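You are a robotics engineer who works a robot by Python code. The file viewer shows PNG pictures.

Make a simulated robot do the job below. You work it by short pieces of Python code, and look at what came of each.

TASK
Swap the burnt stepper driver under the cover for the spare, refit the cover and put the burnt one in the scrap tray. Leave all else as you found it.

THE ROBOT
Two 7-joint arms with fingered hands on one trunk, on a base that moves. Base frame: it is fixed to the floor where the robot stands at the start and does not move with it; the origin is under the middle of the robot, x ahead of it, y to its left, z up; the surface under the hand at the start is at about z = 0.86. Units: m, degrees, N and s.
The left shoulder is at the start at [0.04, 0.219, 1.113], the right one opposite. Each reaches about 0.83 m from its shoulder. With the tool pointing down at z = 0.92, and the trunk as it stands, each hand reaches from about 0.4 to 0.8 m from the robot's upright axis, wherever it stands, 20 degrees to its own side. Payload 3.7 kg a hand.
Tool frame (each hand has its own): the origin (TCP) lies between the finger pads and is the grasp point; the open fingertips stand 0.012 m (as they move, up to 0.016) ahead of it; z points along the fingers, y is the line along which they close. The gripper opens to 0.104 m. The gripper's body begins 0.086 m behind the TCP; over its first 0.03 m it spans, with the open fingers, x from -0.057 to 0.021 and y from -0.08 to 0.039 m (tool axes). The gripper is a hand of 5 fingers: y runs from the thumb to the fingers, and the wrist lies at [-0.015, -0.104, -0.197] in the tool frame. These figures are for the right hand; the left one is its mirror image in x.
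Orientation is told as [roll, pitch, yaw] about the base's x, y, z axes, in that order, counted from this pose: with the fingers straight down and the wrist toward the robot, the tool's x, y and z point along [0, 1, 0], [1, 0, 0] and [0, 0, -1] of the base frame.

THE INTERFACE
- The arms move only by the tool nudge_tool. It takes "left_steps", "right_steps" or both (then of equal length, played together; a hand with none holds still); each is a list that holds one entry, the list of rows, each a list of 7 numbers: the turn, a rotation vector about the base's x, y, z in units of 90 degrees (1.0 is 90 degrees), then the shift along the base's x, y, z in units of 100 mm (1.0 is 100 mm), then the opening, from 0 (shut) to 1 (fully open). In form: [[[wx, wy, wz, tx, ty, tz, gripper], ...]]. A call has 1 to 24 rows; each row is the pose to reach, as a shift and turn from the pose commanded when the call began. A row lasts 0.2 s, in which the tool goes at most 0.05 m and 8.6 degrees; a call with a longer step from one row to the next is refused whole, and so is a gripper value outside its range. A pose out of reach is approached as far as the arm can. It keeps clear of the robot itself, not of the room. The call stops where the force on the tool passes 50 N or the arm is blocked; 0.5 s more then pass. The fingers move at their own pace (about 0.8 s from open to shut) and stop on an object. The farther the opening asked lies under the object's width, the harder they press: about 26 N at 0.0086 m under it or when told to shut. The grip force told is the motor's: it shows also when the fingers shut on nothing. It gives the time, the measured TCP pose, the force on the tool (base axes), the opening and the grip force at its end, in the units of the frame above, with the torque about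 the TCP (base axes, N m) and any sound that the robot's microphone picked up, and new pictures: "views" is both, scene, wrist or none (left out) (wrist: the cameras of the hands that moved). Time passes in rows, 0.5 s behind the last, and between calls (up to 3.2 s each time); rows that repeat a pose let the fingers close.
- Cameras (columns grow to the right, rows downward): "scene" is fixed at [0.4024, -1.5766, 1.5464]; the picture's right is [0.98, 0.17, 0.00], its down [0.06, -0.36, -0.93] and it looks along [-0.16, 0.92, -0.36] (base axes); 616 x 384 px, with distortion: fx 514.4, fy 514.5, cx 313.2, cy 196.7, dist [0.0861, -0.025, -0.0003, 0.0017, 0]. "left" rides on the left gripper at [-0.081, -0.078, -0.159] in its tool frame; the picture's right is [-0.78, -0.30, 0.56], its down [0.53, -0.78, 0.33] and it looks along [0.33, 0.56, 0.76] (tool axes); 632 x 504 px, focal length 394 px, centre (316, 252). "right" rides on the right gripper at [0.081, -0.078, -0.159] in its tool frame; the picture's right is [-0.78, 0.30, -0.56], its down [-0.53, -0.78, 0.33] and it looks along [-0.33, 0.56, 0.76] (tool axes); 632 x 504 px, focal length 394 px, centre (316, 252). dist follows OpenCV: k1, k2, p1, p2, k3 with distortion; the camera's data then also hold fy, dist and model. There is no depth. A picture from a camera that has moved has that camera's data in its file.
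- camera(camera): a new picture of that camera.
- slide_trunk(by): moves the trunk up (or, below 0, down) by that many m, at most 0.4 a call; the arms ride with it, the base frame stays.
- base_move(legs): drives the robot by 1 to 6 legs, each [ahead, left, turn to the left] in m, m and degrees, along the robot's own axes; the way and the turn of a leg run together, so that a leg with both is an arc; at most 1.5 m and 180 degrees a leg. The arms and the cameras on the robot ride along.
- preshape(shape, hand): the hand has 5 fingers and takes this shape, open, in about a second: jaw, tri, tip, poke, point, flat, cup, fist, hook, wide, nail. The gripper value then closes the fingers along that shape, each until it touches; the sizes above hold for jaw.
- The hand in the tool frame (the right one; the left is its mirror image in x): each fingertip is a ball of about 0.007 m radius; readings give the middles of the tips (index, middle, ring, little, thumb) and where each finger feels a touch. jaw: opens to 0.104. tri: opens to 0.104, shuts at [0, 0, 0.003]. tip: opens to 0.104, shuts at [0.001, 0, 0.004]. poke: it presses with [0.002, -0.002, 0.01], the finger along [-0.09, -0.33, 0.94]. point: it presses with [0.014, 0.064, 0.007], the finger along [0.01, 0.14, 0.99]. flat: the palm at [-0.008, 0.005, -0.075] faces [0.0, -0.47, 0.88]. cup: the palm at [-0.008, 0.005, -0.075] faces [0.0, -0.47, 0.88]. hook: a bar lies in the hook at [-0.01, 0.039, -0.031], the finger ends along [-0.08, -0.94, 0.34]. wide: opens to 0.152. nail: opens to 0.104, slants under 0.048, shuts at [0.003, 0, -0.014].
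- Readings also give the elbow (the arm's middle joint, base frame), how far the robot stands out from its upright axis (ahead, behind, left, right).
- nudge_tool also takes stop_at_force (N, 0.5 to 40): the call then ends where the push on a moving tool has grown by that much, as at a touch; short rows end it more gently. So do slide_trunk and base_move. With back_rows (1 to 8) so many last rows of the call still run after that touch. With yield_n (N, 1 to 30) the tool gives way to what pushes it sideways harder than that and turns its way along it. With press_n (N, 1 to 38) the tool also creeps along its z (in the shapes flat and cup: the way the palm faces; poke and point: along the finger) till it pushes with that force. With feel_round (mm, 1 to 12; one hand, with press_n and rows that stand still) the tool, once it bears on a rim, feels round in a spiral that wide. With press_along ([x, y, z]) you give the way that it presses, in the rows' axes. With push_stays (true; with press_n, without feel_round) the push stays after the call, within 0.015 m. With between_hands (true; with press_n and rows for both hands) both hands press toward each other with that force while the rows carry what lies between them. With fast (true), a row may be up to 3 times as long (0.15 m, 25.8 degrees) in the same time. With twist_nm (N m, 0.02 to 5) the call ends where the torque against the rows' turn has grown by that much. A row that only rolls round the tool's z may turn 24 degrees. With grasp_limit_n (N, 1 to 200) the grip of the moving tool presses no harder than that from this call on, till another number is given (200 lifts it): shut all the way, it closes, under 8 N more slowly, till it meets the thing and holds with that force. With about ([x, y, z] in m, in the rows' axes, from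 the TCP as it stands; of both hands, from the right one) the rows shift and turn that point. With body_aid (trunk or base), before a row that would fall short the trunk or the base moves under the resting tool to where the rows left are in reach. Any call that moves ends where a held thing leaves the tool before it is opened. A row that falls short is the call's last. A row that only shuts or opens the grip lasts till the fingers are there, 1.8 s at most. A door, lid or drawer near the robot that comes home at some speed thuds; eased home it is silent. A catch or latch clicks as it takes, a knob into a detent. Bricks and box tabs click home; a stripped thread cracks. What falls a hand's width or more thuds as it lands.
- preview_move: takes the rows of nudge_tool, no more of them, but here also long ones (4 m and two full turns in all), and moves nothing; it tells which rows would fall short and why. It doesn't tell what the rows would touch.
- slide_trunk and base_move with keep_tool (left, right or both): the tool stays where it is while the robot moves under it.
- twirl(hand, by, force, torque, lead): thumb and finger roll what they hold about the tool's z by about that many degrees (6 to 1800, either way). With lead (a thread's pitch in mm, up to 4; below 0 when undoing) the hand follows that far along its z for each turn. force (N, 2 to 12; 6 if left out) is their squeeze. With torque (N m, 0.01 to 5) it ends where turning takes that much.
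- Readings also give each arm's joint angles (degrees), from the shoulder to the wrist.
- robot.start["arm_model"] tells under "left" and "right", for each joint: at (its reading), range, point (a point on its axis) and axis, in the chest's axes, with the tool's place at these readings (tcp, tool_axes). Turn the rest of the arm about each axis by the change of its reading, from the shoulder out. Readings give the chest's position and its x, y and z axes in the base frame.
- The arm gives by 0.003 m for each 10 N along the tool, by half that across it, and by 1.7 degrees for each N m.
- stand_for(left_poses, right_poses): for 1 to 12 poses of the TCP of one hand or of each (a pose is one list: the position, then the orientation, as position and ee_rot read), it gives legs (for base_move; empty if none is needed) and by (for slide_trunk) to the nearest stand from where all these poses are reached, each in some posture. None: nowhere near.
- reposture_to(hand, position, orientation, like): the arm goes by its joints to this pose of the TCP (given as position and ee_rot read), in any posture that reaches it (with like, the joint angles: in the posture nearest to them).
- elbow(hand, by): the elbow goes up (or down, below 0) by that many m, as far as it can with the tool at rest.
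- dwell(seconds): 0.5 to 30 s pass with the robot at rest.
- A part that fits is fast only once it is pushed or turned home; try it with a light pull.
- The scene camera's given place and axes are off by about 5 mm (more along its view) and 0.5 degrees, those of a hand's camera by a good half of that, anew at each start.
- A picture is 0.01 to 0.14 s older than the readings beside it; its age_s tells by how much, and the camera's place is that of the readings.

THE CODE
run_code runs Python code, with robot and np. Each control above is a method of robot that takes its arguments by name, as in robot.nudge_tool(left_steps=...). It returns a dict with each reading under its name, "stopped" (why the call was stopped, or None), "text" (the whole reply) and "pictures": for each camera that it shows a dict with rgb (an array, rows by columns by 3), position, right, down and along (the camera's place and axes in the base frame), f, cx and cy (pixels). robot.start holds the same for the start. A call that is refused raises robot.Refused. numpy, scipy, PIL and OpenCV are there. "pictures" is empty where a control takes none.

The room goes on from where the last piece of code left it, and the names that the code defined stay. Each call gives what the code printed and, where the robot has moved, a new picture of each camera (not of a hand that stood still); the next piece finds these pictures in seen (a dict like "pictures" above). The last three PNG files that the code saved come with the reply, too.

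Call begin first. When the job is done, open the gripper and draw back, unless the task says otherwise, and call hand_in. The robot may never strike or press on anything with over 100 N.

Request:
begin()

```text
The code runs in /workdir/runs/start0.
clock: 0.0
left_position: [0.533, 0.0657, 1.0401]
left_ee_rot: [0.2, 0.1, 0.0]
left_contact_force: [0.8, 0.5, 0.6]
left_torque: [0.03, -0.02, -0.04]
left_opening: 0.1039
left_gripper_force: 0.1
left_shape: jaw
left_fingertips: [[-0.0055, 0.0577, 0.0029], [0.0114, 0.0588, 0.0041], [0.0281, 0.0605, -0.0002], [0.0433, 0.0568, -0.0196], [-0.0003, -0.0584, 0.0024]]
left_joint angles: [95.2, 26.4, -73.3, 98.4, -117.8, 95.0, -113.5]
left_elbow: [0.3288, 0.3431, 1.1448]
right_position: [0.4468, -0.3206, 1.1079]
right_ee_rot: [0.1, 0.0, 0.0]
right_contact_force: [0.7, 0.3, 0.1]
right_torque: [-0.04, -0.01, 0.0]
right_opening: 0.1035
right_gripper_force: 0.1
right_shape: jaw
right_fingertips: [[0.0061, 0.0571, 0.0035], [-0.0114, 0.0591, 0.0037], [-0.0275, 0.0588, -0.0003], [-0.0434, 0.0564, -0.0184], [-0.0002, -0.0582, 0.0024]]
right_joint angles: [80.0, 61.3, -35.8, 111.8, -105.9, 107.2, -142.2]
right_elbow: [0.2011, -0.4922, 1.1004]
trunk travel left (down, up): [-0.35, 0.121]
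robot x, y, heading: [-0.0012, 0.0002, -0.0]
stands out: [0.61, 0.373, 0.411, 0.571]
chest position: [0.002, -0.0015, 1.1119]
chest axes: [[1.0, 0.0, -0.002], [0.0, 1.0, 0.0012], [0.002, -0.0012, 1.0]]
at 0 s; pictures: scene, right, left
```

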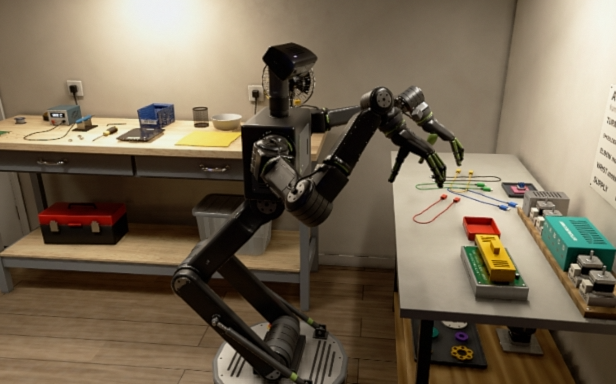

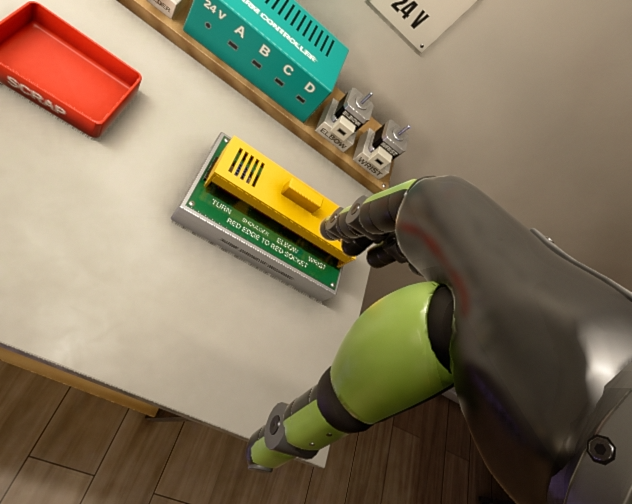

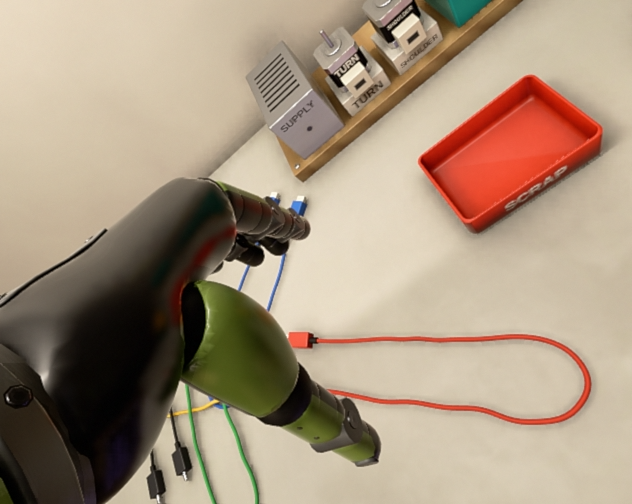

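```python
import numpy as np, cv2, json
from PIL import Image
st=robot.start
print(st.keys())
for k,p in st['pictures'].items():
    print(k,{a:(b if a!='rgb' else b.shape) for a,b in p.items()})
print(st['arm_model'])
def save(rgb,name,box=None,s=2):
    im=Image.fromarray(np.asarray(rgb).astype(np.uint8))
    if box: im=im.crop(box)
    im=im.resize((int(im.width*s),int(im.height*s)),Image.BICUBIC)
    im.save(name)
save(st['pictures']['scene']['rgb'],'a.png',(380,120,616,340),5)
save(st['pictures']['right']['rgb'],'b.png',(150,0,470,320),4)
```

```text
dict_keys(['stopped', 'text', 'clock', 'left_position', 'left_ee_rot', 'left_contact_force', 'left_torque', 'left_opening', 'left_gripper_force', 'left_shape', 'left_fingertips', 'left_joint angles', 'left_elbow', 'right_position', 'right_ee_rot', 'right_contact_force', 'right_torque', 'right_opening', 'right_gripper_force', 'right_shape', 'right_fingertips', 'right_joint angles', 'right_elbow', 'trunk travel left (down, up)', 'robot x, y, heading', 'stands out', 'chest position', 'chest axes', 'pictures', 'arm_model'])
scene {'position': array([ 0.4024, -1.5766,  1.5464]), 'right': array([0.9847, 0.1745, 0.    ]), 'down': array([ 0.0633, -0.3574, -0.9318]), 'along': array([-0.1626,  0.9175, -0.3629]), 'f': 514.4, 'cx': 313.2, 'cy': 196.7, 'fy': 514.5, 'dist': array([ 0.0861, -0.025 , -0.0003,  0.0017,  0.    ]), 'model': 'radial', 'age_s': 0.085, 'rgb': (384, 616, 3)}
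right {'position': array([ 0.3697, -0.2385,  1.2654]), 'right': array([ 0.2963, -0.7765,  0.5561]), 'down': array([-0.7773, -0.5344, -0.3321]), 'along': array([ 0.555 , -0.3339, -0.7619]), 'f': 393.7, 'cx': 316.0, 'cy': 252.0, 'age_s': 0.03, 'rgb': (504, 632, 3)}
left {'position': array([ 0.4549, -0.0159,  1.1982]), 'right': array([-0.2964, -0.7758, -0.557 ]), 'down': array([-0.7774,  0.5347, -0.3311]), 'along': array([ 0.5548,  0.3349, -0.7616]), 'f': 393.7, 'cx': 316.0, 'cy': 252.0, 'age_s': 0.015, 'rgb': (504, 632, 3)}
{'left': {'at': [95.21, 26.43, -73.35, 98.37, -117.8, 94.98, -113.51], 'range': [[-66.0, 170.0], [-23.0, 147.0], [-147.0, 147.0], [2.0, 144.0], [-164.0, 164.0], [-115.0, 115.0], [-172.0, 172.0]], 'point': [[0.0377, 0.1519, 0.0005], [0.0377, 0.2204, 0.0004], [0.1226, 0.2628, 0.0083], [0.3285, 0.3445, 0.0332], [0.3721, 0.2653, 0.0648], [0.4246, 0.0834, 0.1266], [0.4579, 0.0834, 0.0828]], 'axis': [[0.0, -1.0, 0.0012], [-0.0929, 0.0011, 0.9957], [-0.8916, -0.4453, -0.0827], [0.216, -0.2577, -0.9418], [-0.2641, 0.9132, -0.3105], [0.7308, 0.3995, 0.5535], [-0.6042, 0.0011, 0.7969]], 'slides': [False, False, False, False, False, False, False], 'tcp': [0.5297, 0.0682, -0.0703], 'tool_axes': [[0.0001, 1.0, -0.0013], [1.0, -0.0001, 0.0029], [0.0029, -0.0013, -1.0]]}, 'right': {'at': [79.97, 61.34, -35.76, 111.82, -105.86, 107.17, -142.16], 'range': [[-66.0, 170.0], [-23.0, 147.0], [-147.0, 147.0], [2.0, 144.0], [-164.0, 164.0], [-115.0, 115.0], [-172.0, 172.0]], 'point': [[0.0377, -0.1493, 0.0008], [0.0377, -0.2179, 0.0009], [0.0827, -0.3014, -0.0068], [0.2005, -0.4906, -0.0107], [0.2537, -0.4498, 0.0577], [0.3379, -0.3329, 0.1951], [0.3712, -0.333, 0.1513]], 'axis': [[0.0, -1.0, 0.0012], [-0.1721, -0.0011, -0.9851], [0.4725, -0.8775, -0.0816], [-0.6009, -0.3885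, 0.6986], [0.423, 0.5871, 0.6902], [-0.4883, 0.7893, -0.3722], [0.6044, -0.0017, -0.7967]], 'slides': [False, False, False, False, False, False, False], 'tcp': [0.443, -0.3183, -0.0018], 'tool_axes': [[0.0006, 1.0, -0.0017], [1.0, -0.0006, 0.0032], [0.0032, -0.0017, -1.0]]}}
at 0 s; pictures: a.png, b.png
```

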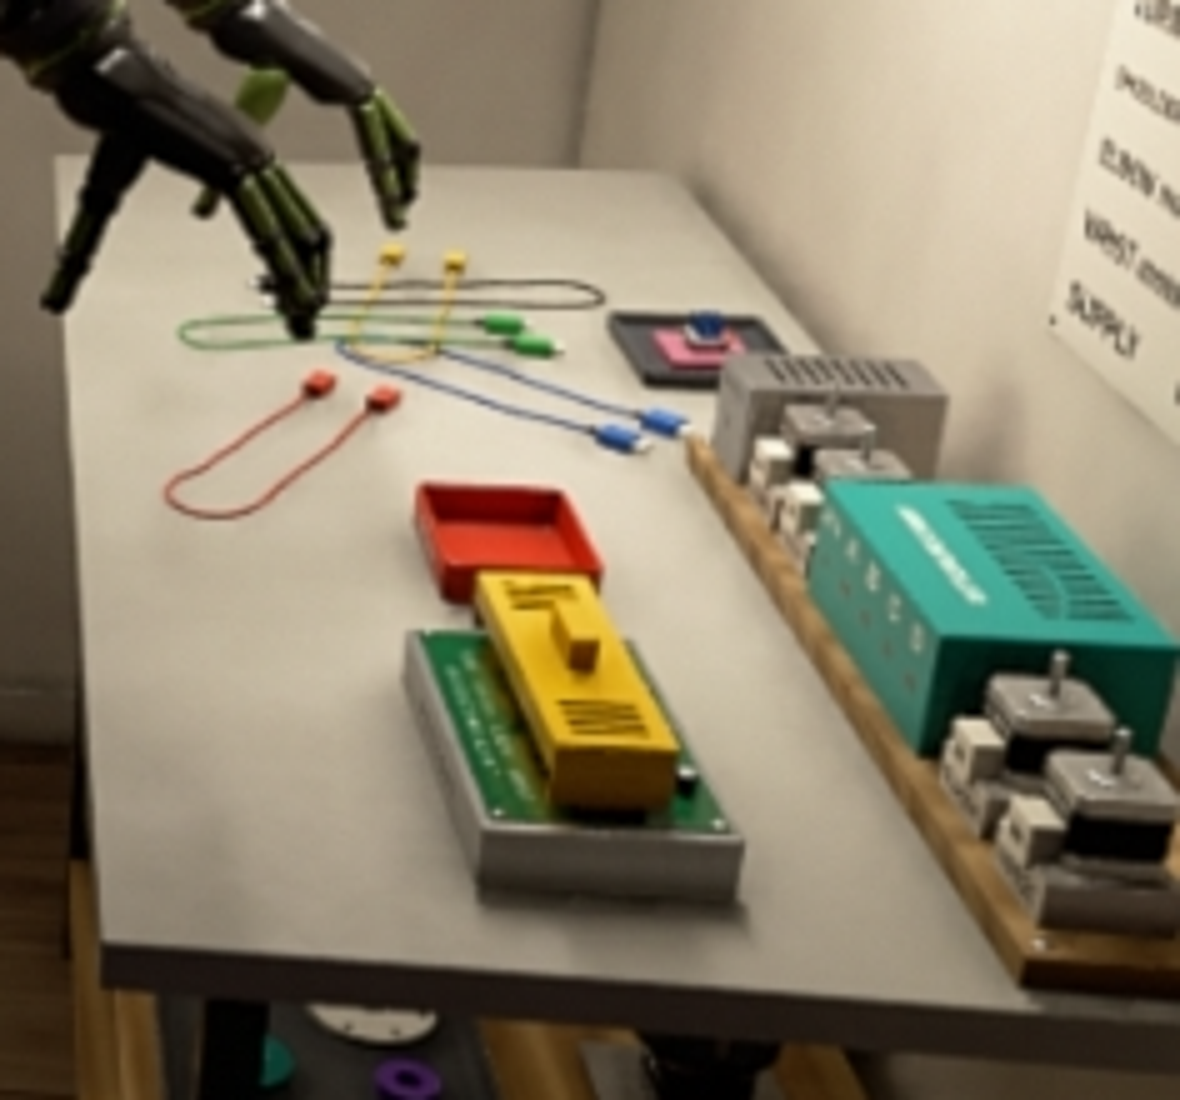

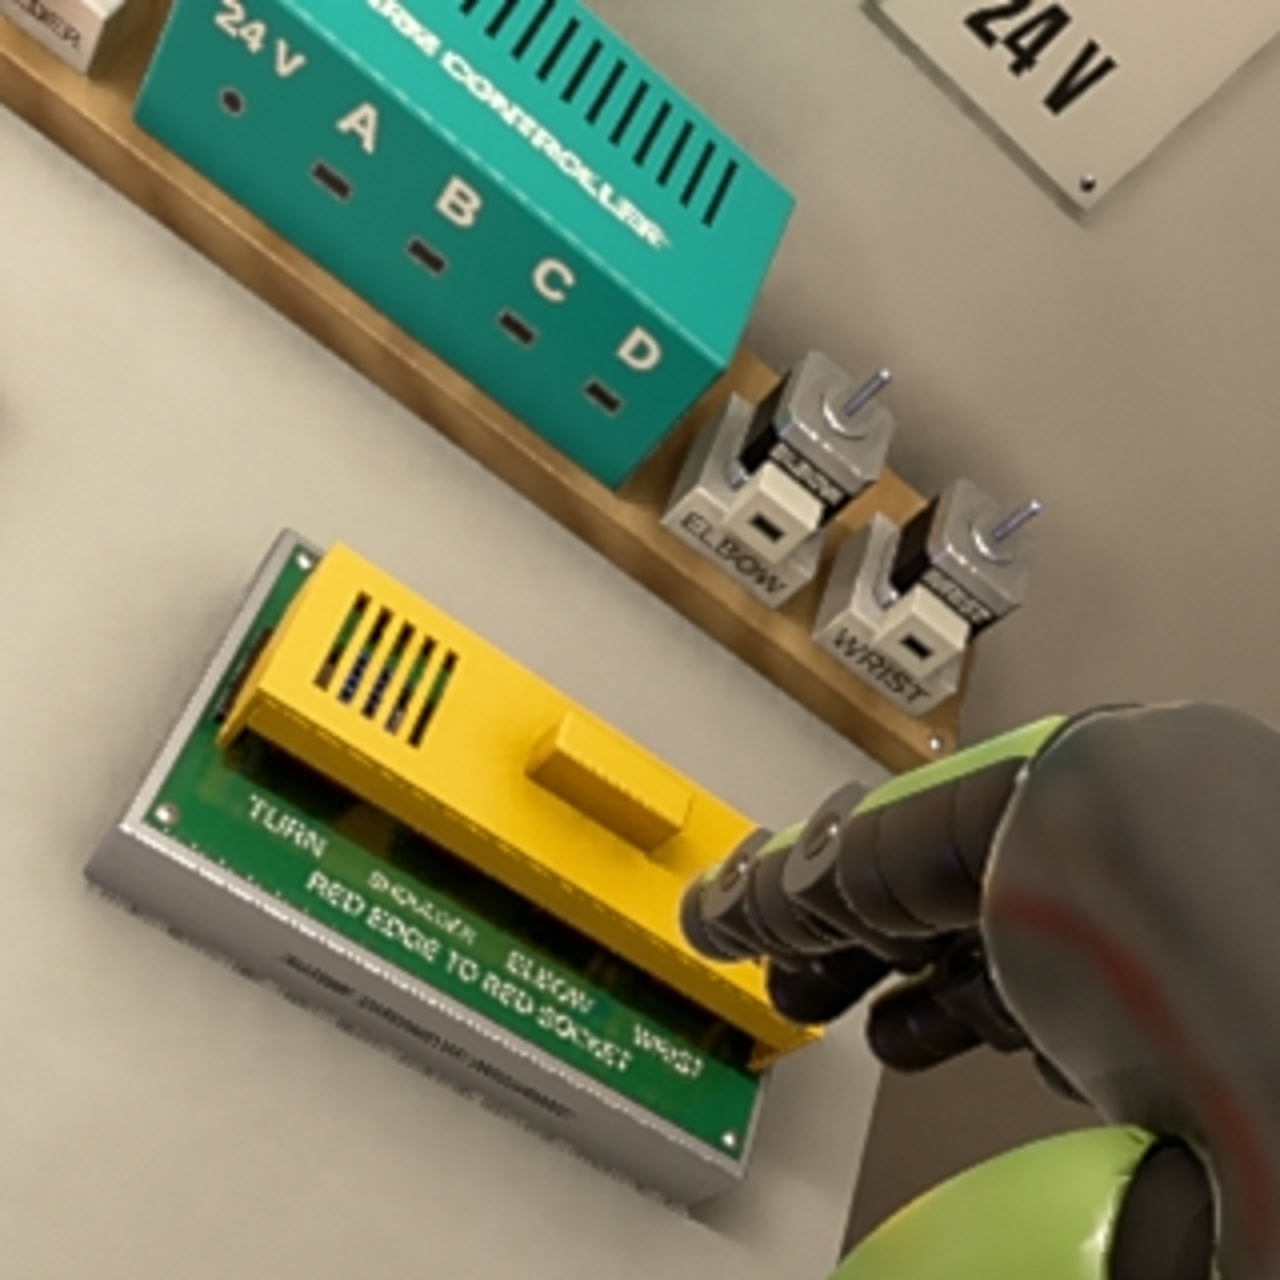

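```python
from scipy.spatial.transform import Rotation as Rot
R0=np.array([[0,1,0],[1,0,0],[0,0,-1.]]).T
def rpy2R(rpy): return Rot.from_euler('xyz',rpy,degrees=True).as_matrix()@R0
def R2rpy(R): return Rot.from_matrix(R@R0.T).as_euler('xyz',degrees=True)
def ray(p,u,v):
    fy=p.get('fy',p['f'])
    if 'dist' in p and p['dist'] is not None:
        K=np.array([[p['f'],0,p['cx']],[0,fy,p['cy']],[0,0,1.]])
        x,y=cv2.undistortPoints(np.array([[[u,v]]],float),K,np.array(p['dist'],float))[0,0]
    else:
        x=(u-p['cx'])/p['f']; y=(v-p['cy'])/fy
    d=np.array(p['along'])+x*np.array(p['right'])+y*np.array(p['down'])
    return np.array(p['position'],float),d/np.linalg.norm(d)
def onz(p,u,v,z):
    o,d=ray(p,u,v); return o+d*(z-o[2])/d[2]
def proj(p,X):
    X=np.atleast_2d(np.array(X,float))-np.array(p['position'])
    c=np.stack([X@np.array(p['right']),X@np.array(p['down']),X@np.array(p['along'])],1)
    x=c[:,0]/c[:,2]; y=c[:,1]/c[:,2]
    if 'dist' in p and p['dist'] is not None:
        k1,k2,p1,p2,k3=p['dist']; r2=x*x+y*y; q=1+k1*r2+k2*r2**2+k3*r2**3
        x,y=x*q+2*p1*x*y+p2*(r2+2*x*x), y*q+p1*(r2+2*y*y)+2*p2*x*y
    return np.stack([p['cx']+p['f']*x,p['cy']+p.get('fy',p['f'])*y],1)
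def tri(obs):
    A=np.zeros((3,3));b=np.zeros(3);rs=[]
    for p,u,v in obs:
        o,d=ray(p,u,v);M=np.eye(3)-np.outer(d,d);A+=M;b+=M@o;rs.append((o,M))
    X=np.linalg.solve(A,b)
    return X,[float(np.linalg.norm(M@(X-o))) for o,M in rs]
np.set_printoptions(precision=4,suppress=True,linewidth=160)
S=st['pictures']['scene'];Rr=st['pictures']['right'];Ll=st['pictures']['left']
def sc(u,v): return (S,380+u/5,120+v/5)
def rc(u,v): return (Rr,150+u/4,v/4)
print('cover far-left back top',tri([sc(588,574),rc(337,541)]))
print('cover far-left front top',tri([sc(478,572),rc(262,688)]))
print('cover right front top',tri([sc(553,745),rc(823,1032)]))
print('case left front top',tri([sc(408,632),rc(120,826)]))
print('case right front top',tri([sc(483,835),rc(742,1176)]))
print('case right front bottom',tri([sc(478,898),rc(695,1208)]))
print('knob',tri([sc(570,640),rc(667,826)]))
print('spare',onz(*sc(706,335),0.885))
print('scrap',onz(*sc(510,545),0.865), onz(Ll,512,160,0.865))
print('table corners',onz(*sc(103,943),0.86),onz(*sc(55,157),0.86),onz(*sc(680,170),0.86),onz(Rr,326,467,0.86))
```

```text
cover far-left back top (array([ 0.6688, -0.2443,  0.9437]), [7.851677688230129e-05, 7.851677688213541e-05])
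cover far-left front top (array([ 0.6135, -0.2491,  0.9432]), [0.0013578141884239186, 0.0013578141884237507])
cover right front top (array([ 0.6288, -0.4306,  0.9397]), [0.0027318423464836434, 0.0027318423464832834])
case left front top (array([ 0.5833, -0.2404,  0.9002]), [0.0023501722193458446, 0.0023501722193459717])
case right front top (array([ 0.6004, -0.4445,  0.8954]), [0.002729533797754371, 0.0027295337977546194])
case right front bottom (array([ 0.6008, -0.4495,  0.8636]), [0.002626706955402822, 0.00262670695540285])
knob (array([ 0.6433, -0.3549,  0.9578]), [0.0008798827023323196, 0.0008798827023324614])
spare [0.8396 0.3248 0.885 ]
scrap [ 0.6631 -0.0353  0.865 ] [ 0.659 -0.077  0.865]
table corners [ 0.4232 -0.5186  0.86  ] [0.3542 0.8044 0.86  ] [0.9164 0.8523 0.86  ] [ 0.4299 -0.5201  0.86  ]
at 0 s; pictures: none, as the robot has not moved
```

```python
last=dict(st)
cmd={h:[np.array(st[h+'_position'],float),rpy2R(st[h+'_ee_rot']),1.0] for h in('left','right')}
def meas(h,r=None):
    r=r or last
    return np.array(r[h+'_position'],float),rpy2R(r[h+'_ee_rot'])
def upd(r):
    global last
    last=r; return r
def sync(h):
    p,R=meas(h); cmd[h][0]=p; cmd[h][1]=R
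def show(r,hs=('left','right')):
    print('t',r['clock'],'stopped',r['stopped'])
    for h in hs:
        print(' ',h,r[h+'_position'],r[h+'_ee_rot'],'F',r[h+'_contact_force'],'T',r[h+'_torque'],'open',r[h+'_opening'],'gf',r[h+'_gripper_force'])
    for k in r:
        if any(w in k for w in('sound','touch','feel','mean','heard','short','note')): print('  ',k,r[k])
def mkrows(h,p,R,g,step=0.04,astep=7.5,nmin=1):
    p0,Rc,g0=cmd[h]
    dp=np.array(p)-p0; rv=Rot.from_matrix(R@Rc.T).as_rotvec(degrees=True)
    n=max(nmin,int(np.ceil(np.linalg.norm(dp)/step)),int(np.ceil(np.linalg.norm(rv)/astep)))
    return dp,rv,n
def move(h,p=None,R=None,g=None,step=0.04,astep=7.5,nmin=1,hold=0,quiet=False,**kw):
    p=cmd[h][0].copy() if p is None else np.array(p,float)
    if R is None: R=cmd[h][1].copy()
    R=np.array(R,float)
    if R.shape==(3,): R=rpy2R(R)
    g=cmd[h][2] if g is None else g
    while True:
        dp,rv,n=mkrows(h,p,R,g,step,astep,nmin)
        m=min(n,24-hold)
        rows=[[*(rv*i/n/90),*(dp*i/n*10),g] for i in range(1,m+1)]
        if m==n: rows+= [rows[-1]]*hold
        rows=[[float(x) for x in r_] for r_ in rows]
        r=upd(robot.nudge_tool(**{h+'_steps':[rows]},**kw))
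        cmd[h][0]=cmd[h][0]+dp*m/n; cmd[h][1]=Rot.from_rotvec(rv*m/n,degrees=True).as_matrix()@cmd[h][1]; cmd[h][2]=g
        pm,Rm=meas(h)
        err=np.linalg.norm(pm-cmd[h][0]); aerr=np.degrees(Rot.from_matrix(Rm@cmd[h][1].T).magnitude())
        if r['stopped'] or err>0.01 or aerr>4:
            print('!! stop/err',r['stopped'],err,aerr); sync(h); break
        if m==n: break
    if not quiet: show(r,(h,))
    return r
def preview(h,p,R):
    R=np.array(R,float)
    if R.shape==(3,): R=rpy2R(R)
    dp,rv,n=mkrows(h,p,R,1,0.04,7.5); n=min(n,24)
    rows=[[float(x) for x in [*(rv*i/n/90),*(dp*i/n*10),cmd[h][2]]] for i in range(1,n+1)]
    r=robot.preview_move(**{h+'_steps':[rows]}); return r['text']
camT={}
for h in('left','right'):
    p,R=meas(h,st); c=st['pictures'][h]
    camT[h]=(R.T@(c['position']-p),R.T@np.stack([c['right'],c['down'],c['along']],1))
    print(h,camT[h])
def lookpose(h,target,dist,R,uv=(316,252)):
    R=np.array(R,float)
    if R.shape==(3,): R=rpy2R(R)
    t,C=camT[h]
    d=R@C@np.array([(uv[0]-316)/393.7,(uv[1]-252)/393.7,1]); d/=np.linalg.norm(d)
    return np.array(target)-d*dist-R@t
def cam(c):
    r=robot.camera(camera=c); return r['pictures'][c]
p=lookpose('left',[0.84,0.32,0.88],0.3,[0,0,0],(400,150));print(p,preview('left',p,[0,0,0]))
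p=lookpose('right',[0.64,-0.34,0.92],0.28,[0,0,0],(230,180));print(p,preview('right',p,[0,0,0]))
print(robot.stand_for(left_poses=[[0.84,0.32,0.89,0,0,0]])['text'])
```

```text
left (array([-0.081 , -0.0784, -0.1582]), array([[-0.7777,  0.5335,  0.3322],
       [-0.2954, -0.7768,  0.5561],
       [ 0.5548,  0.3343,  0.7618]]))
right (array([ 0.0824, -0.0771, -0.1574]), array([[-0.7755, -0.535 , -0.3352],
       [ 0.2963, -0.7773,  0.555 ],
       [-0.5575,  0.3312,  0.7613]]))
[0.7209 0.3931 0.9474] left hand would fall short: row 10 (row 10: joint 7 at its end (1 is at the shoulder); short by 0.036 m and 0.0 degrees; another posture of the arm reaches the last pose; with body_aid the robot looks for a place from which the rows are in reach)
left fingertips at the last pose, as now bent (base frame): [[0.779, 0.388, 0.945], [0.78, 0.405, 0.944], [0.781, 0.422, 0.948], [0.778, 0.437, 0.967], [0.662, 0.394, 0.946]]
[ 0.5468 -0.4041  0.9841] every row is in reach
right fingertips at the last pose, as now bent (base frame): [[0.604, -0.397, 0.982], [0.605, -0.414, 0.981], [0.605, -0.431, 0.985], [0.603, -0.446, 1.004], [0.487, -0.403, 0.983]]
legs: [[0.15, 0.075, 0.0], [0.0, 0.0, -15.0]]
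by: 0.0
at 0 s; pictures: scene
```

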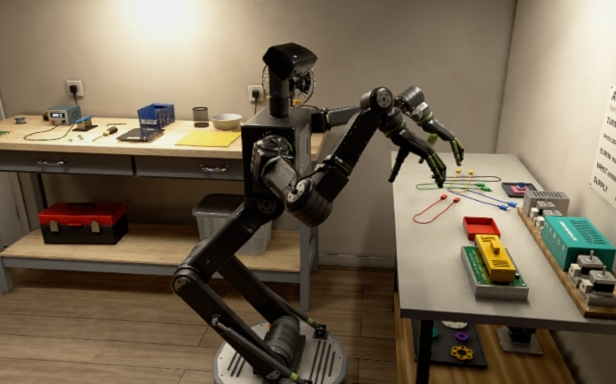

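```python
print(preview('left',[0.66,0.36,1.02],[0,-10,20]))
r=move('right',[0.53,-0.39,1.02],[0,0,0])
r=move('left',[0.66,0.36,1.02],[0,-10,20])
P1=cam('right');Q1=cam('left')
save(P1['rgb'],'a.png',None,2);save(Q1['rgb'],'b.png',None,2)
```

```text
every row is in reach
left fingertips at the last pose, as now bent (base frame): [[0.716, 0.375, 1.028], [0.711, 0.392, 1.027], [0.706, 0.408, 1.031], [0.695, 0.42, 1.049], [0.606, 0.341, 1.008]]
t 2.0 stopped None
  right [0.5279, -0.3887, 1.0205] [0.2, 0.1, 0.0] F [-0.1, 0.7, 0.2] T [-0.03, -0.01, 0.03] open 0.1036 gf 0.0
t 5.0 stopped None
  left [0.6603, 0.3602, 1.018] [-0.2, -9.9, 19.9] F [-0.5, 0.7, -0.2] T [-0.04, -0.01, 0.0] open 0.1036 gf 0.1
at 5 s; pictures: scene, right, left, a.png, b.png
```

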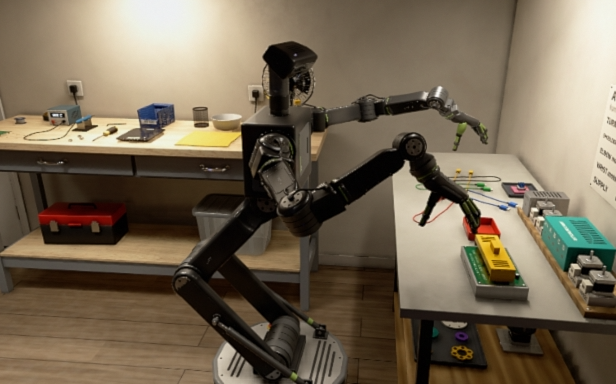

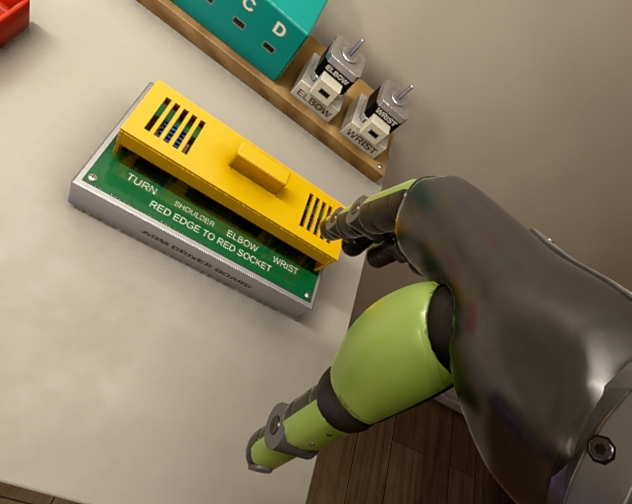

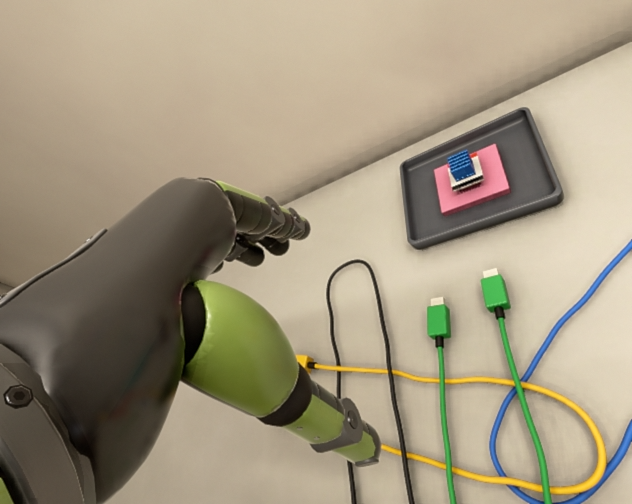

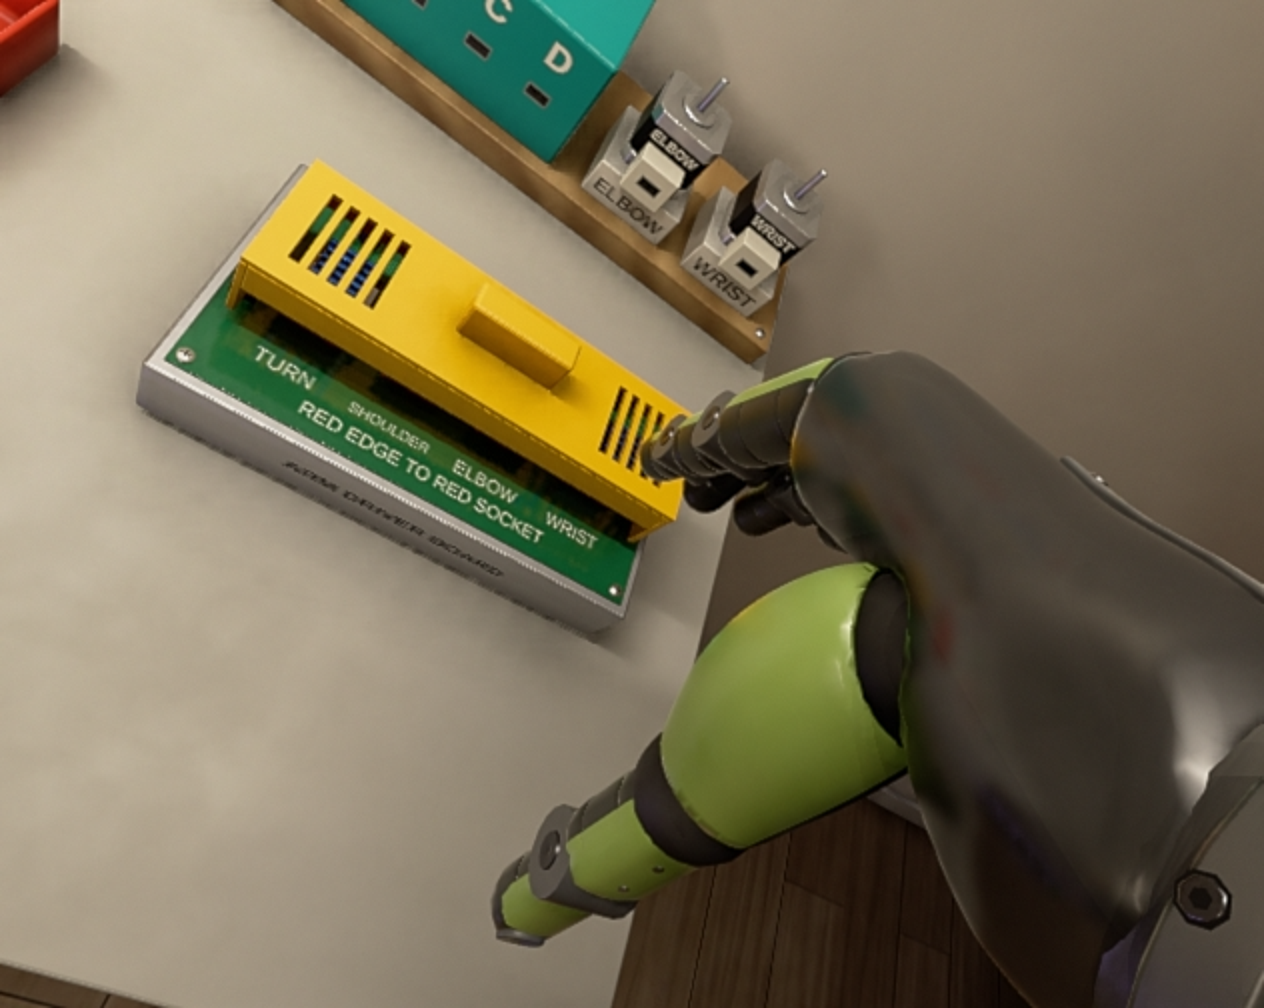

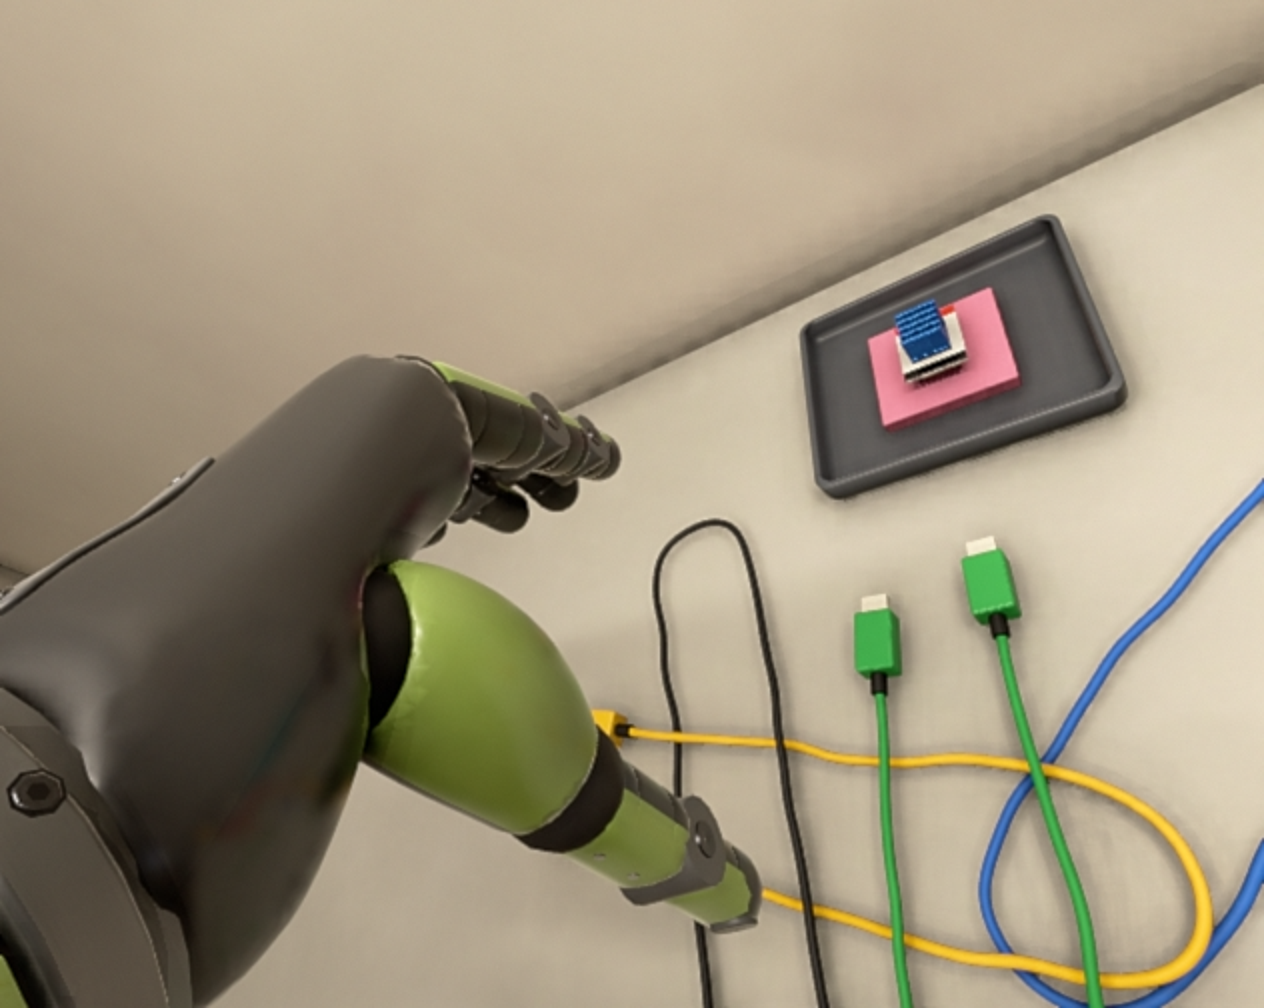

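```python
save(Q1['rgb'],'a.png',(420,130,520,230),10)
save(P1['rgb'],'b.png',(60,70,360,330),4)
print(tri([(Q1,460,160),sc(706,320)]))
```

```text
(array([0.8373, 0.3107, 0.9042]), [0.0037561724515164548, 0.0037561724515164357])
at 5 s; pictures: a.png, b.png
```

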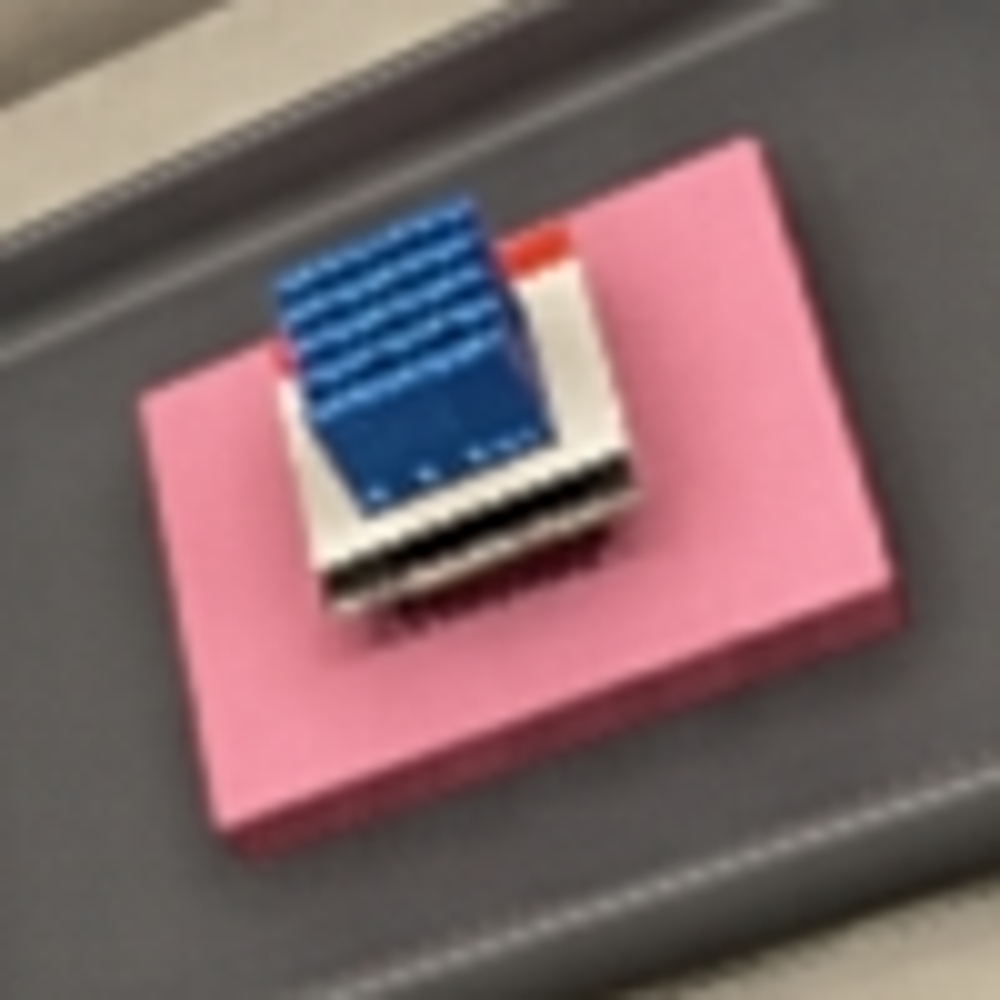

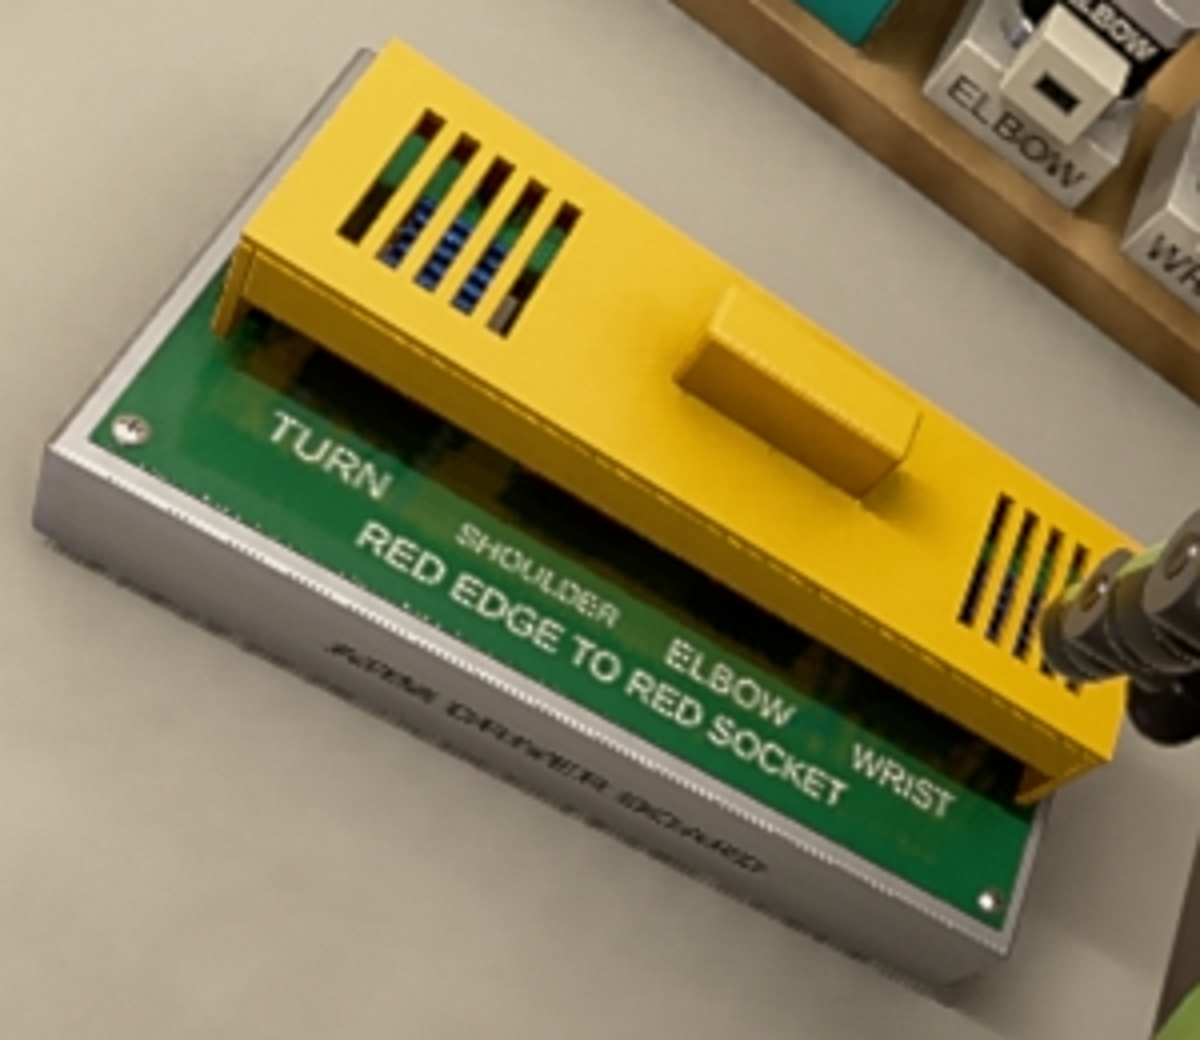

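```python
S=cam('scene')
im=cv2.resize(S['rgb'][200:384,160:616],None,fx=3,fy=3,interpolation=cv2.INTER_CUBIC)
im=np.clip((im/255.)**0.6*255,0,255).astype(np.uint8)
def dr(im,pts,col,off=(160,200),s=3,p=None):
    uv=(proj(p or S,pts)-np.array(off)+0.5)*s
    for a in uv: cv2.circle(im,(int(a[0]),int(a[1])),1,col,-1)
th=np.linspace(0,2*np.pi,100)
for z,c in((0.2,(255,0,0)),(0.28,(0,255,0))):
    dr(im,np.stack([0.26*np.cos(th),0.26*np.sin(th),z+0*th],1),c)
Image.fromarray(im).save('a.png')
save(Rr['rgb'],'b.png',(0,300,400,504),3)
for args in ([[0.84,0.32,0.89,0,0,0]],[[0.84,0.32,0.89,0,0,90]],[[0.84,0.32,0.89,0,0,-90]],[[0.84,0.32,0.89,0,0,45]]):
    print(args,'R',robot.stand_for(right_poses=args)['text'],'L',robot.stand_for(left_poses=args)['text'])
```

```text
[[0.84, 0.32, 0.89, 0, 0, 0]] R legs: [[0.15, 0.3, 0.0], [0.0, 0.0, 30.0]]
by: 0.0 L legs: [[0.15, 0.075, 0.0], [0.0, 0.0, -15.0]]
by: 0.0
[[0.84, 0.32, 0.89, 0, 0, 90]] R legs: [[0.15, 0.225, 0.0], [0.0, 0.0, 60.0]]
by: 0.0 L legs: [[0.15, 0.0, 0.0], [0.0, 0.0, -60.0]]
by: 0.0
[[0.84, 0.32, 0.89, 0, 0, -90]] R legs: [[0.15, 0.375, 0.0], [0.0, 0.0, 60.0]]
by: 0.0 L legs: [[0.15, 0.3, 0.0], [0.0, 0.0, -60.0]]
by: 0.0
[[0.84, 0.32, 0.89, 0, 0, 45]] R legs: [[0.15, 0.075, 0.0], [0.0, 0.0, 60.0]]
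by: 0.0 L legs: [[0.15, 0.0, 0.0], [0.0, 0.0, -30.0]]
by: 0.0
at 5 s; pictures: scene, a.png, b.png
```

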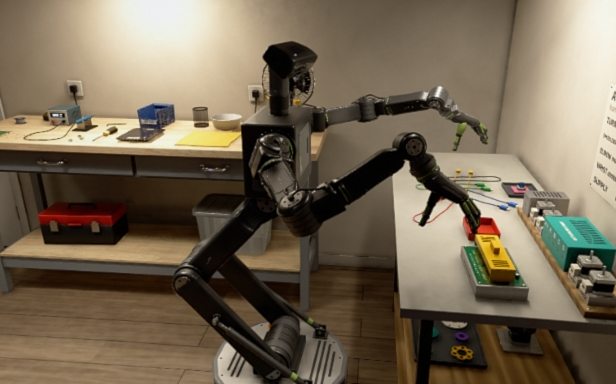

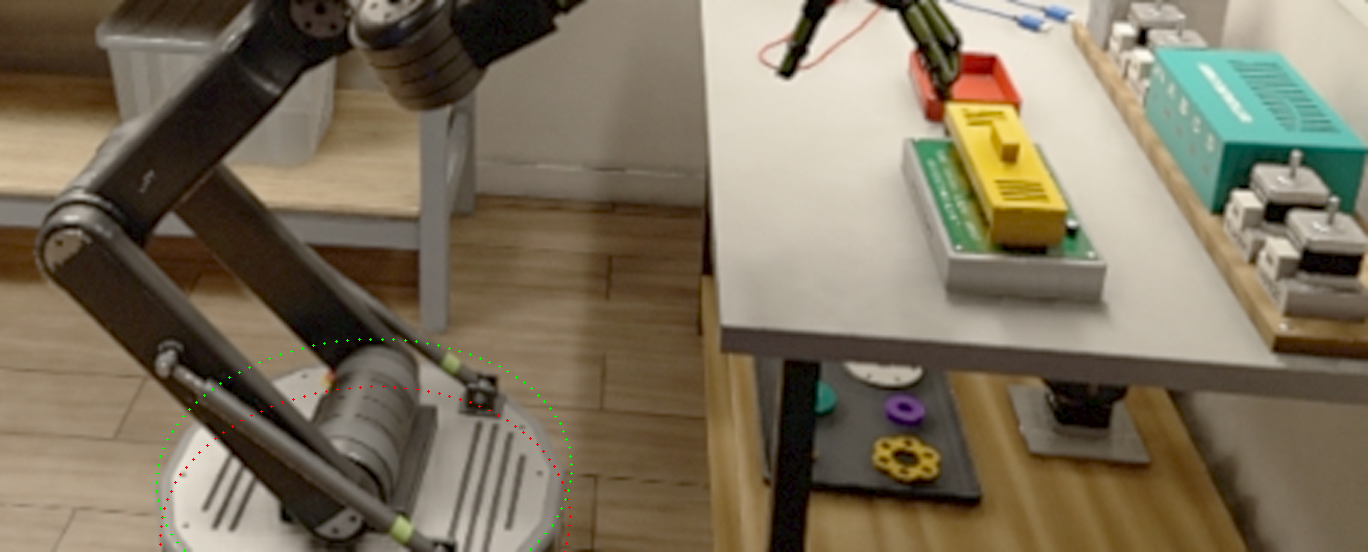

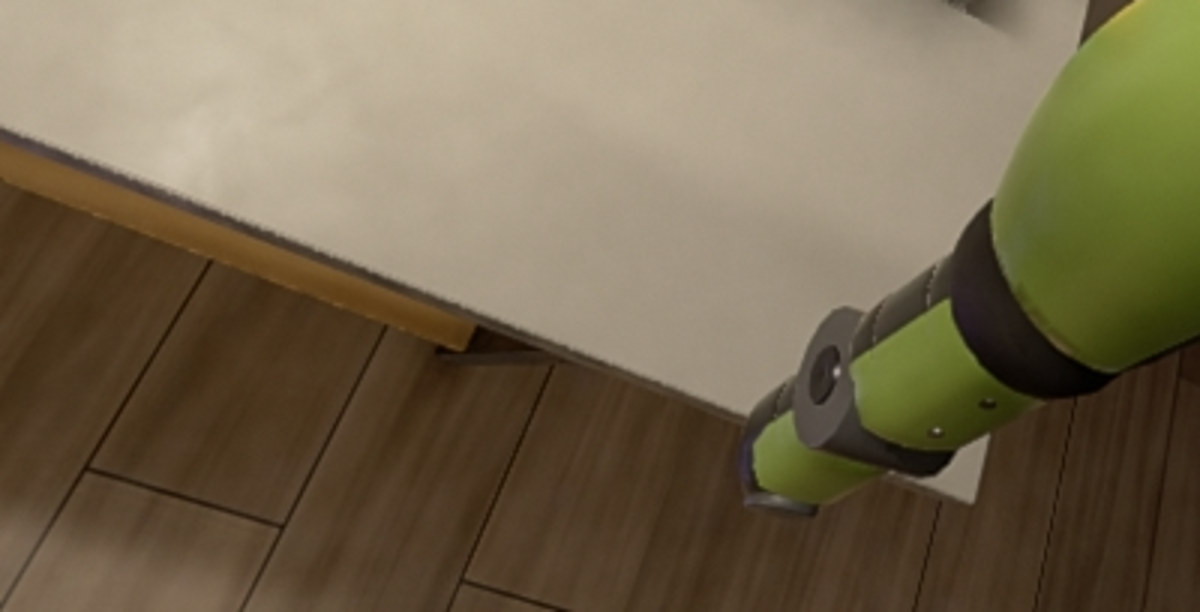

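```python
tg=[0.645,-0.34,0.93]
views=[]
cands=[([0,0,30],0.27,(240,170)),([0,0,60],0.27,(240,170)),([0,0,-25],0.27,(240,170)),([-20,-15,10],0.24,(200,200)),([15,20,20],0.27,(240,150)),([0,-25,30],0.25,(200,200))]
for R,d,uv in cands:
    p=lookpose('right',tg,d,R,uv); print(R,p,preview('right',p,R))
```

```text
[0, 0, 30] [ 0.5949 -0.4418  0.9804] right hand would fall short: row 2, 3, 4 (row 2: joint 7 at its end (1 is at the shoulder); short by 0.016 m and 5.0 degrees; another posture of the arm reaches the last pose; with body_aid the robot looks for a place from which the rows are in reach)
right fingertips at the last pose, as now bent (base frame): [[0.642, -0.407, 0.978], [0.651, -0.421, 0.977], [0.66, -0.436, 0.981], [0.665, -0.45, 1.0], [0.543, -0.47, 0.979]]
[0, 0, 60] [ 0.6525 -0.4532  0.9804] right hand would fall short: row 2, 3, 4, 5, 6, 7, 8 (row 2: joint 7 at its end (1 is at the shoulder); short by 0.011 m and 5.0 degrees; no clear posture reaches the last pose from here; it does with the base 0.071 m ahead and -0.071 to the left; it does with the tool turned by [-15.0, -26.0, 0.0] degrees about the base axes; with body_aid the robot looks for a place from which the rows are in reach)
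right fingertips at the last pose, as now bent (base frame): [[0.676, -0.399, 0.978], [0.691, -0.407, 0.977], [0.706, -0.415, 0.981], [0.718, -0.424, 1.0], [0.623, -0.503, 0.979]]
[0, 0, -25] [ 0.5329 -0.3574  0.9804] every row is in reach
right fingertips at the last pose, as now bent (base frame): [[0.588, -0.376, 0.978], [0.581, -0.391, 0.977], [0.574, -0.407, 0.981], [0.566, -0.42, 1.0], [0.479, -0.332, 0.979]]
[-20, -15, 10] [ 0.5869 -0.4057  0.9807] every row is in reach
right fingertips at the last pose, as now bent (base frame): [[0.642, -0.39, 0.992], [0.645, -0.406, 0.997], [0.645, -0.421, 1.006], [0.638, -0.43, 1.028], [0.531, -0.415, 0.964]]
[15, 20, 20] [ 0.5893 -0.4446  0.9878] right hand would fall short: row 3, 4, 5 (row 3: joint 7 at its end (1 is at the shoulder); short by 0.018 m and 6.0 degrees; no clear posture reaches the last pose from here; it does with the base 0.1 m ahead and 0.0 to the left; it does with the tool turned by [-7.0, -13.0, 1.0] degrees about the base axes; with body_aid the robot looks for a place from which the rows are in reach)
right fingertips at the last pose, as now bent (base frame): [[0.637, -0.419, 0.967], [0.642, -0.435, 0.962], [0.648, -0.451, 0.962], [0.657, -0.468, 0.976], [0.536, -0.462, 1.007]]
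[0, -25, 30] [ 0.6167 -0.4415  0.9528] right hand would fall short: row 3, 4, 5, 6 (row 3: joint 7 at its end (1 is at the shoulder); short by 0.018 m and 6.0 degrees; another posture of the arm reaches the last pose; with body_aid the robot looks for a place from which the rows are in reach)
right fingertips at the last pose, as now bent (base frame): [[0.66, -0.409, 0.975], [0.67, -0.423, 0.975], [0.677, -0.438, 0.979], [0.675, -0.456, 0.995], [0.571, -0.467, 0.927]]
at 5 s; pictures: scene
```

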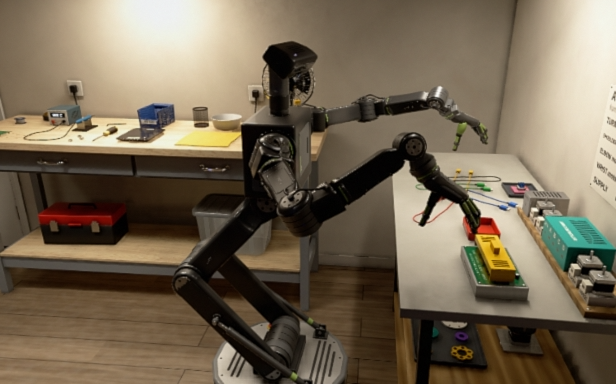

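```python
from scipy.optimize import least_squares
AM=st['arm_model']
def fk(h,q,cp=None,cR=None):
    m=AM[h]; R=np.eye(3); t=np.zeros(3); pts=[]
    for i in range(7):
        a=np.array(m['axis'][i]); a=a/np.linalg.norm(a); pt=np.array(m['point'][i])
        pts.append(R@pt+t)
        Ri=Rot.from_rotvec(a*np.radians(q[i]-m['at'][i])).as_matrix()
        t=t+R@(pt-Ri@pt); R=R@Ri
    p=R@np.array(m['tcp'])+t; Rt=R@np.array(m['tool_axes']).T
    if cp is None: cp=np.array(last['chest position']); cR=np.array(last['chest axes']).T
    return cp+cR@p,cR@Rt,[cp+cR@x for x in pts]
for h in('left','right'):
    print(last[h+'_joint angles']); p,R,_=fk(h,last[h+'_joint angles']); print(p,R2rpy(R),last[h+'_position'],last[h+'_ee_rot'])
def ik(h,p,R,q0,base=(0,0,0),cz=1.112,w=0.02):
    R=np.array(R,float)
    if R.shape==(3,): R=rpy2R(R)
    cR=Rot.from_euler('z',base[2],degrees=True).as_matrix(); cp=np.array([base[0],base[1],cz])
    rg=np.array(AM[h]['range']); mid=rg.mean(1); hw=(rg[:,1]-rg[:,0])/2
    def f(q):
        pp,RR,_=fk(h,q,cp,cR)
        return np.r_[(pp-p)*100,Rot.from_matrix(RR@R.T).as_rotvec()*20,w*((q-mid)/hw)**3*5]
    s=least_squares(f,np.clip(q0,rg[:,0]+1,rg[:,1]-1),bounds=(rg[:,0],rg[:,1]),max_nfev=60)
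    return s.x.round(0),round(float(np.linalg.norm(s.fun[:6])),3),round(float(np.min(np.minimum(s.x-rg[:,0],rg[:,1]-s.x))),0)
q0=np.array(last['right_joint angles'])
for base in [(0,0,0),(0.1,0,0),(0.1,-0.1,0),(0.1,0,-20),(0.1,-0.2,0),(0.1,0,15),(0.1,-0.2,20),(0.1,-0.3,20),(0.1,-0.3,0)]:
    print(base,[ik('right',np.array([0.645,-0.34,z]),[0,0,5],q0,base) for z in(0.92,1.0)])
```

```text
[90.0, 48.7, -74.7, 77.3, -128.0, 72.7, -131.0]
[0.6578 0.3619 1.0201] [-0.3056 -9.8778 20.0317] [0.6603, 0.3602, 1.018] [-0.2, -9.9, 19.9]
[68.6, 64.3, -41.4, 96.6, -112.4, 85.9, -157.1]
[ 0.5272 -0.3865  1.0229] [-0.0414 -0.0004  0.0166] [0.5279, -0.387, 1.0213] [0.2, 0.1, 0.0]
(0, 0, 0) [(array([  89.,   49.,  -87.,   69., -102.,   56., -162.]), 0.003, 10.0), (array([  99.,   48.,  -90.,   67.,  -96.,   63., -164.]), 0.001, 8.0)]
(0.1, 0, 0) [(array([  80.,   66.,  -77.,   98., -111.,   62., -150.]), 0.002, 22.0), (array([ 100.,   65.,  -88.,   96., -101.,   68., -152.]), 0.0, 20.0)]
(0.1, -0.1, 0) [(array([  93.,   56.,  -93.,  104., -116.,   63., -130.]), 0.0, 40.0), (array([ 103.,   55.,  -92.,  102., -106.,   70., -134.]), 0.0, 38.0)]
(0.1, 0, -20) [(array([  94.,   33.,  -95.,   77., -100.,   53., -157.]), 0.001, 15.0), (array([ 100.,   33.,  -91.,   74.,  -95.,   61., -160.]), 0.001, 12.0)]
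(0.1, -0.2, 0) [(array([  97.,   41.,  -98.,  104., -119.,   67., -115.]), 0.0, 40.0), (array([ 107.,   41.,  -97.,  102., -108.,   72., -120.]), 0.0, 42.0)]
(0.1, 0, 15) [(array([  12.,   97.,  -17.,  109., -106.,   51., -144.]), 0.002, 28.0), (array([  62.,   90.,  -46.,  107., -103.,   73., -152.]), 0.0, 20.0)]
(0.1, -0.2, 20) [(array([  88.,   72.,  -87.,  122., -124.,   76., -112.]), 0.0, 22.0), (array([ 104.,   71.,  -90.,  119., -112.,   83., -117.]), 0.0, 25.0)]
(0.1, -0.3, 20) [(array([  92.,   54.,  -92.,  116., -125.,   82., -100.]), 0.003, 28.0), (array([ 108.,   53.,  -96.,  114., -113.,   84., -103.]), 0.002, 30.0)]
(0.1, -0.3, 0) [(array([ 100.,   25., -102.,   97., -118.,   69., -104.]), 0.0, 45.0), (array([ 109.,   24., -100.,   95., -107.,   72., -109.]), 0.0, 43.0)]
at 5 s; pictures: none, as the robot has not moved
```

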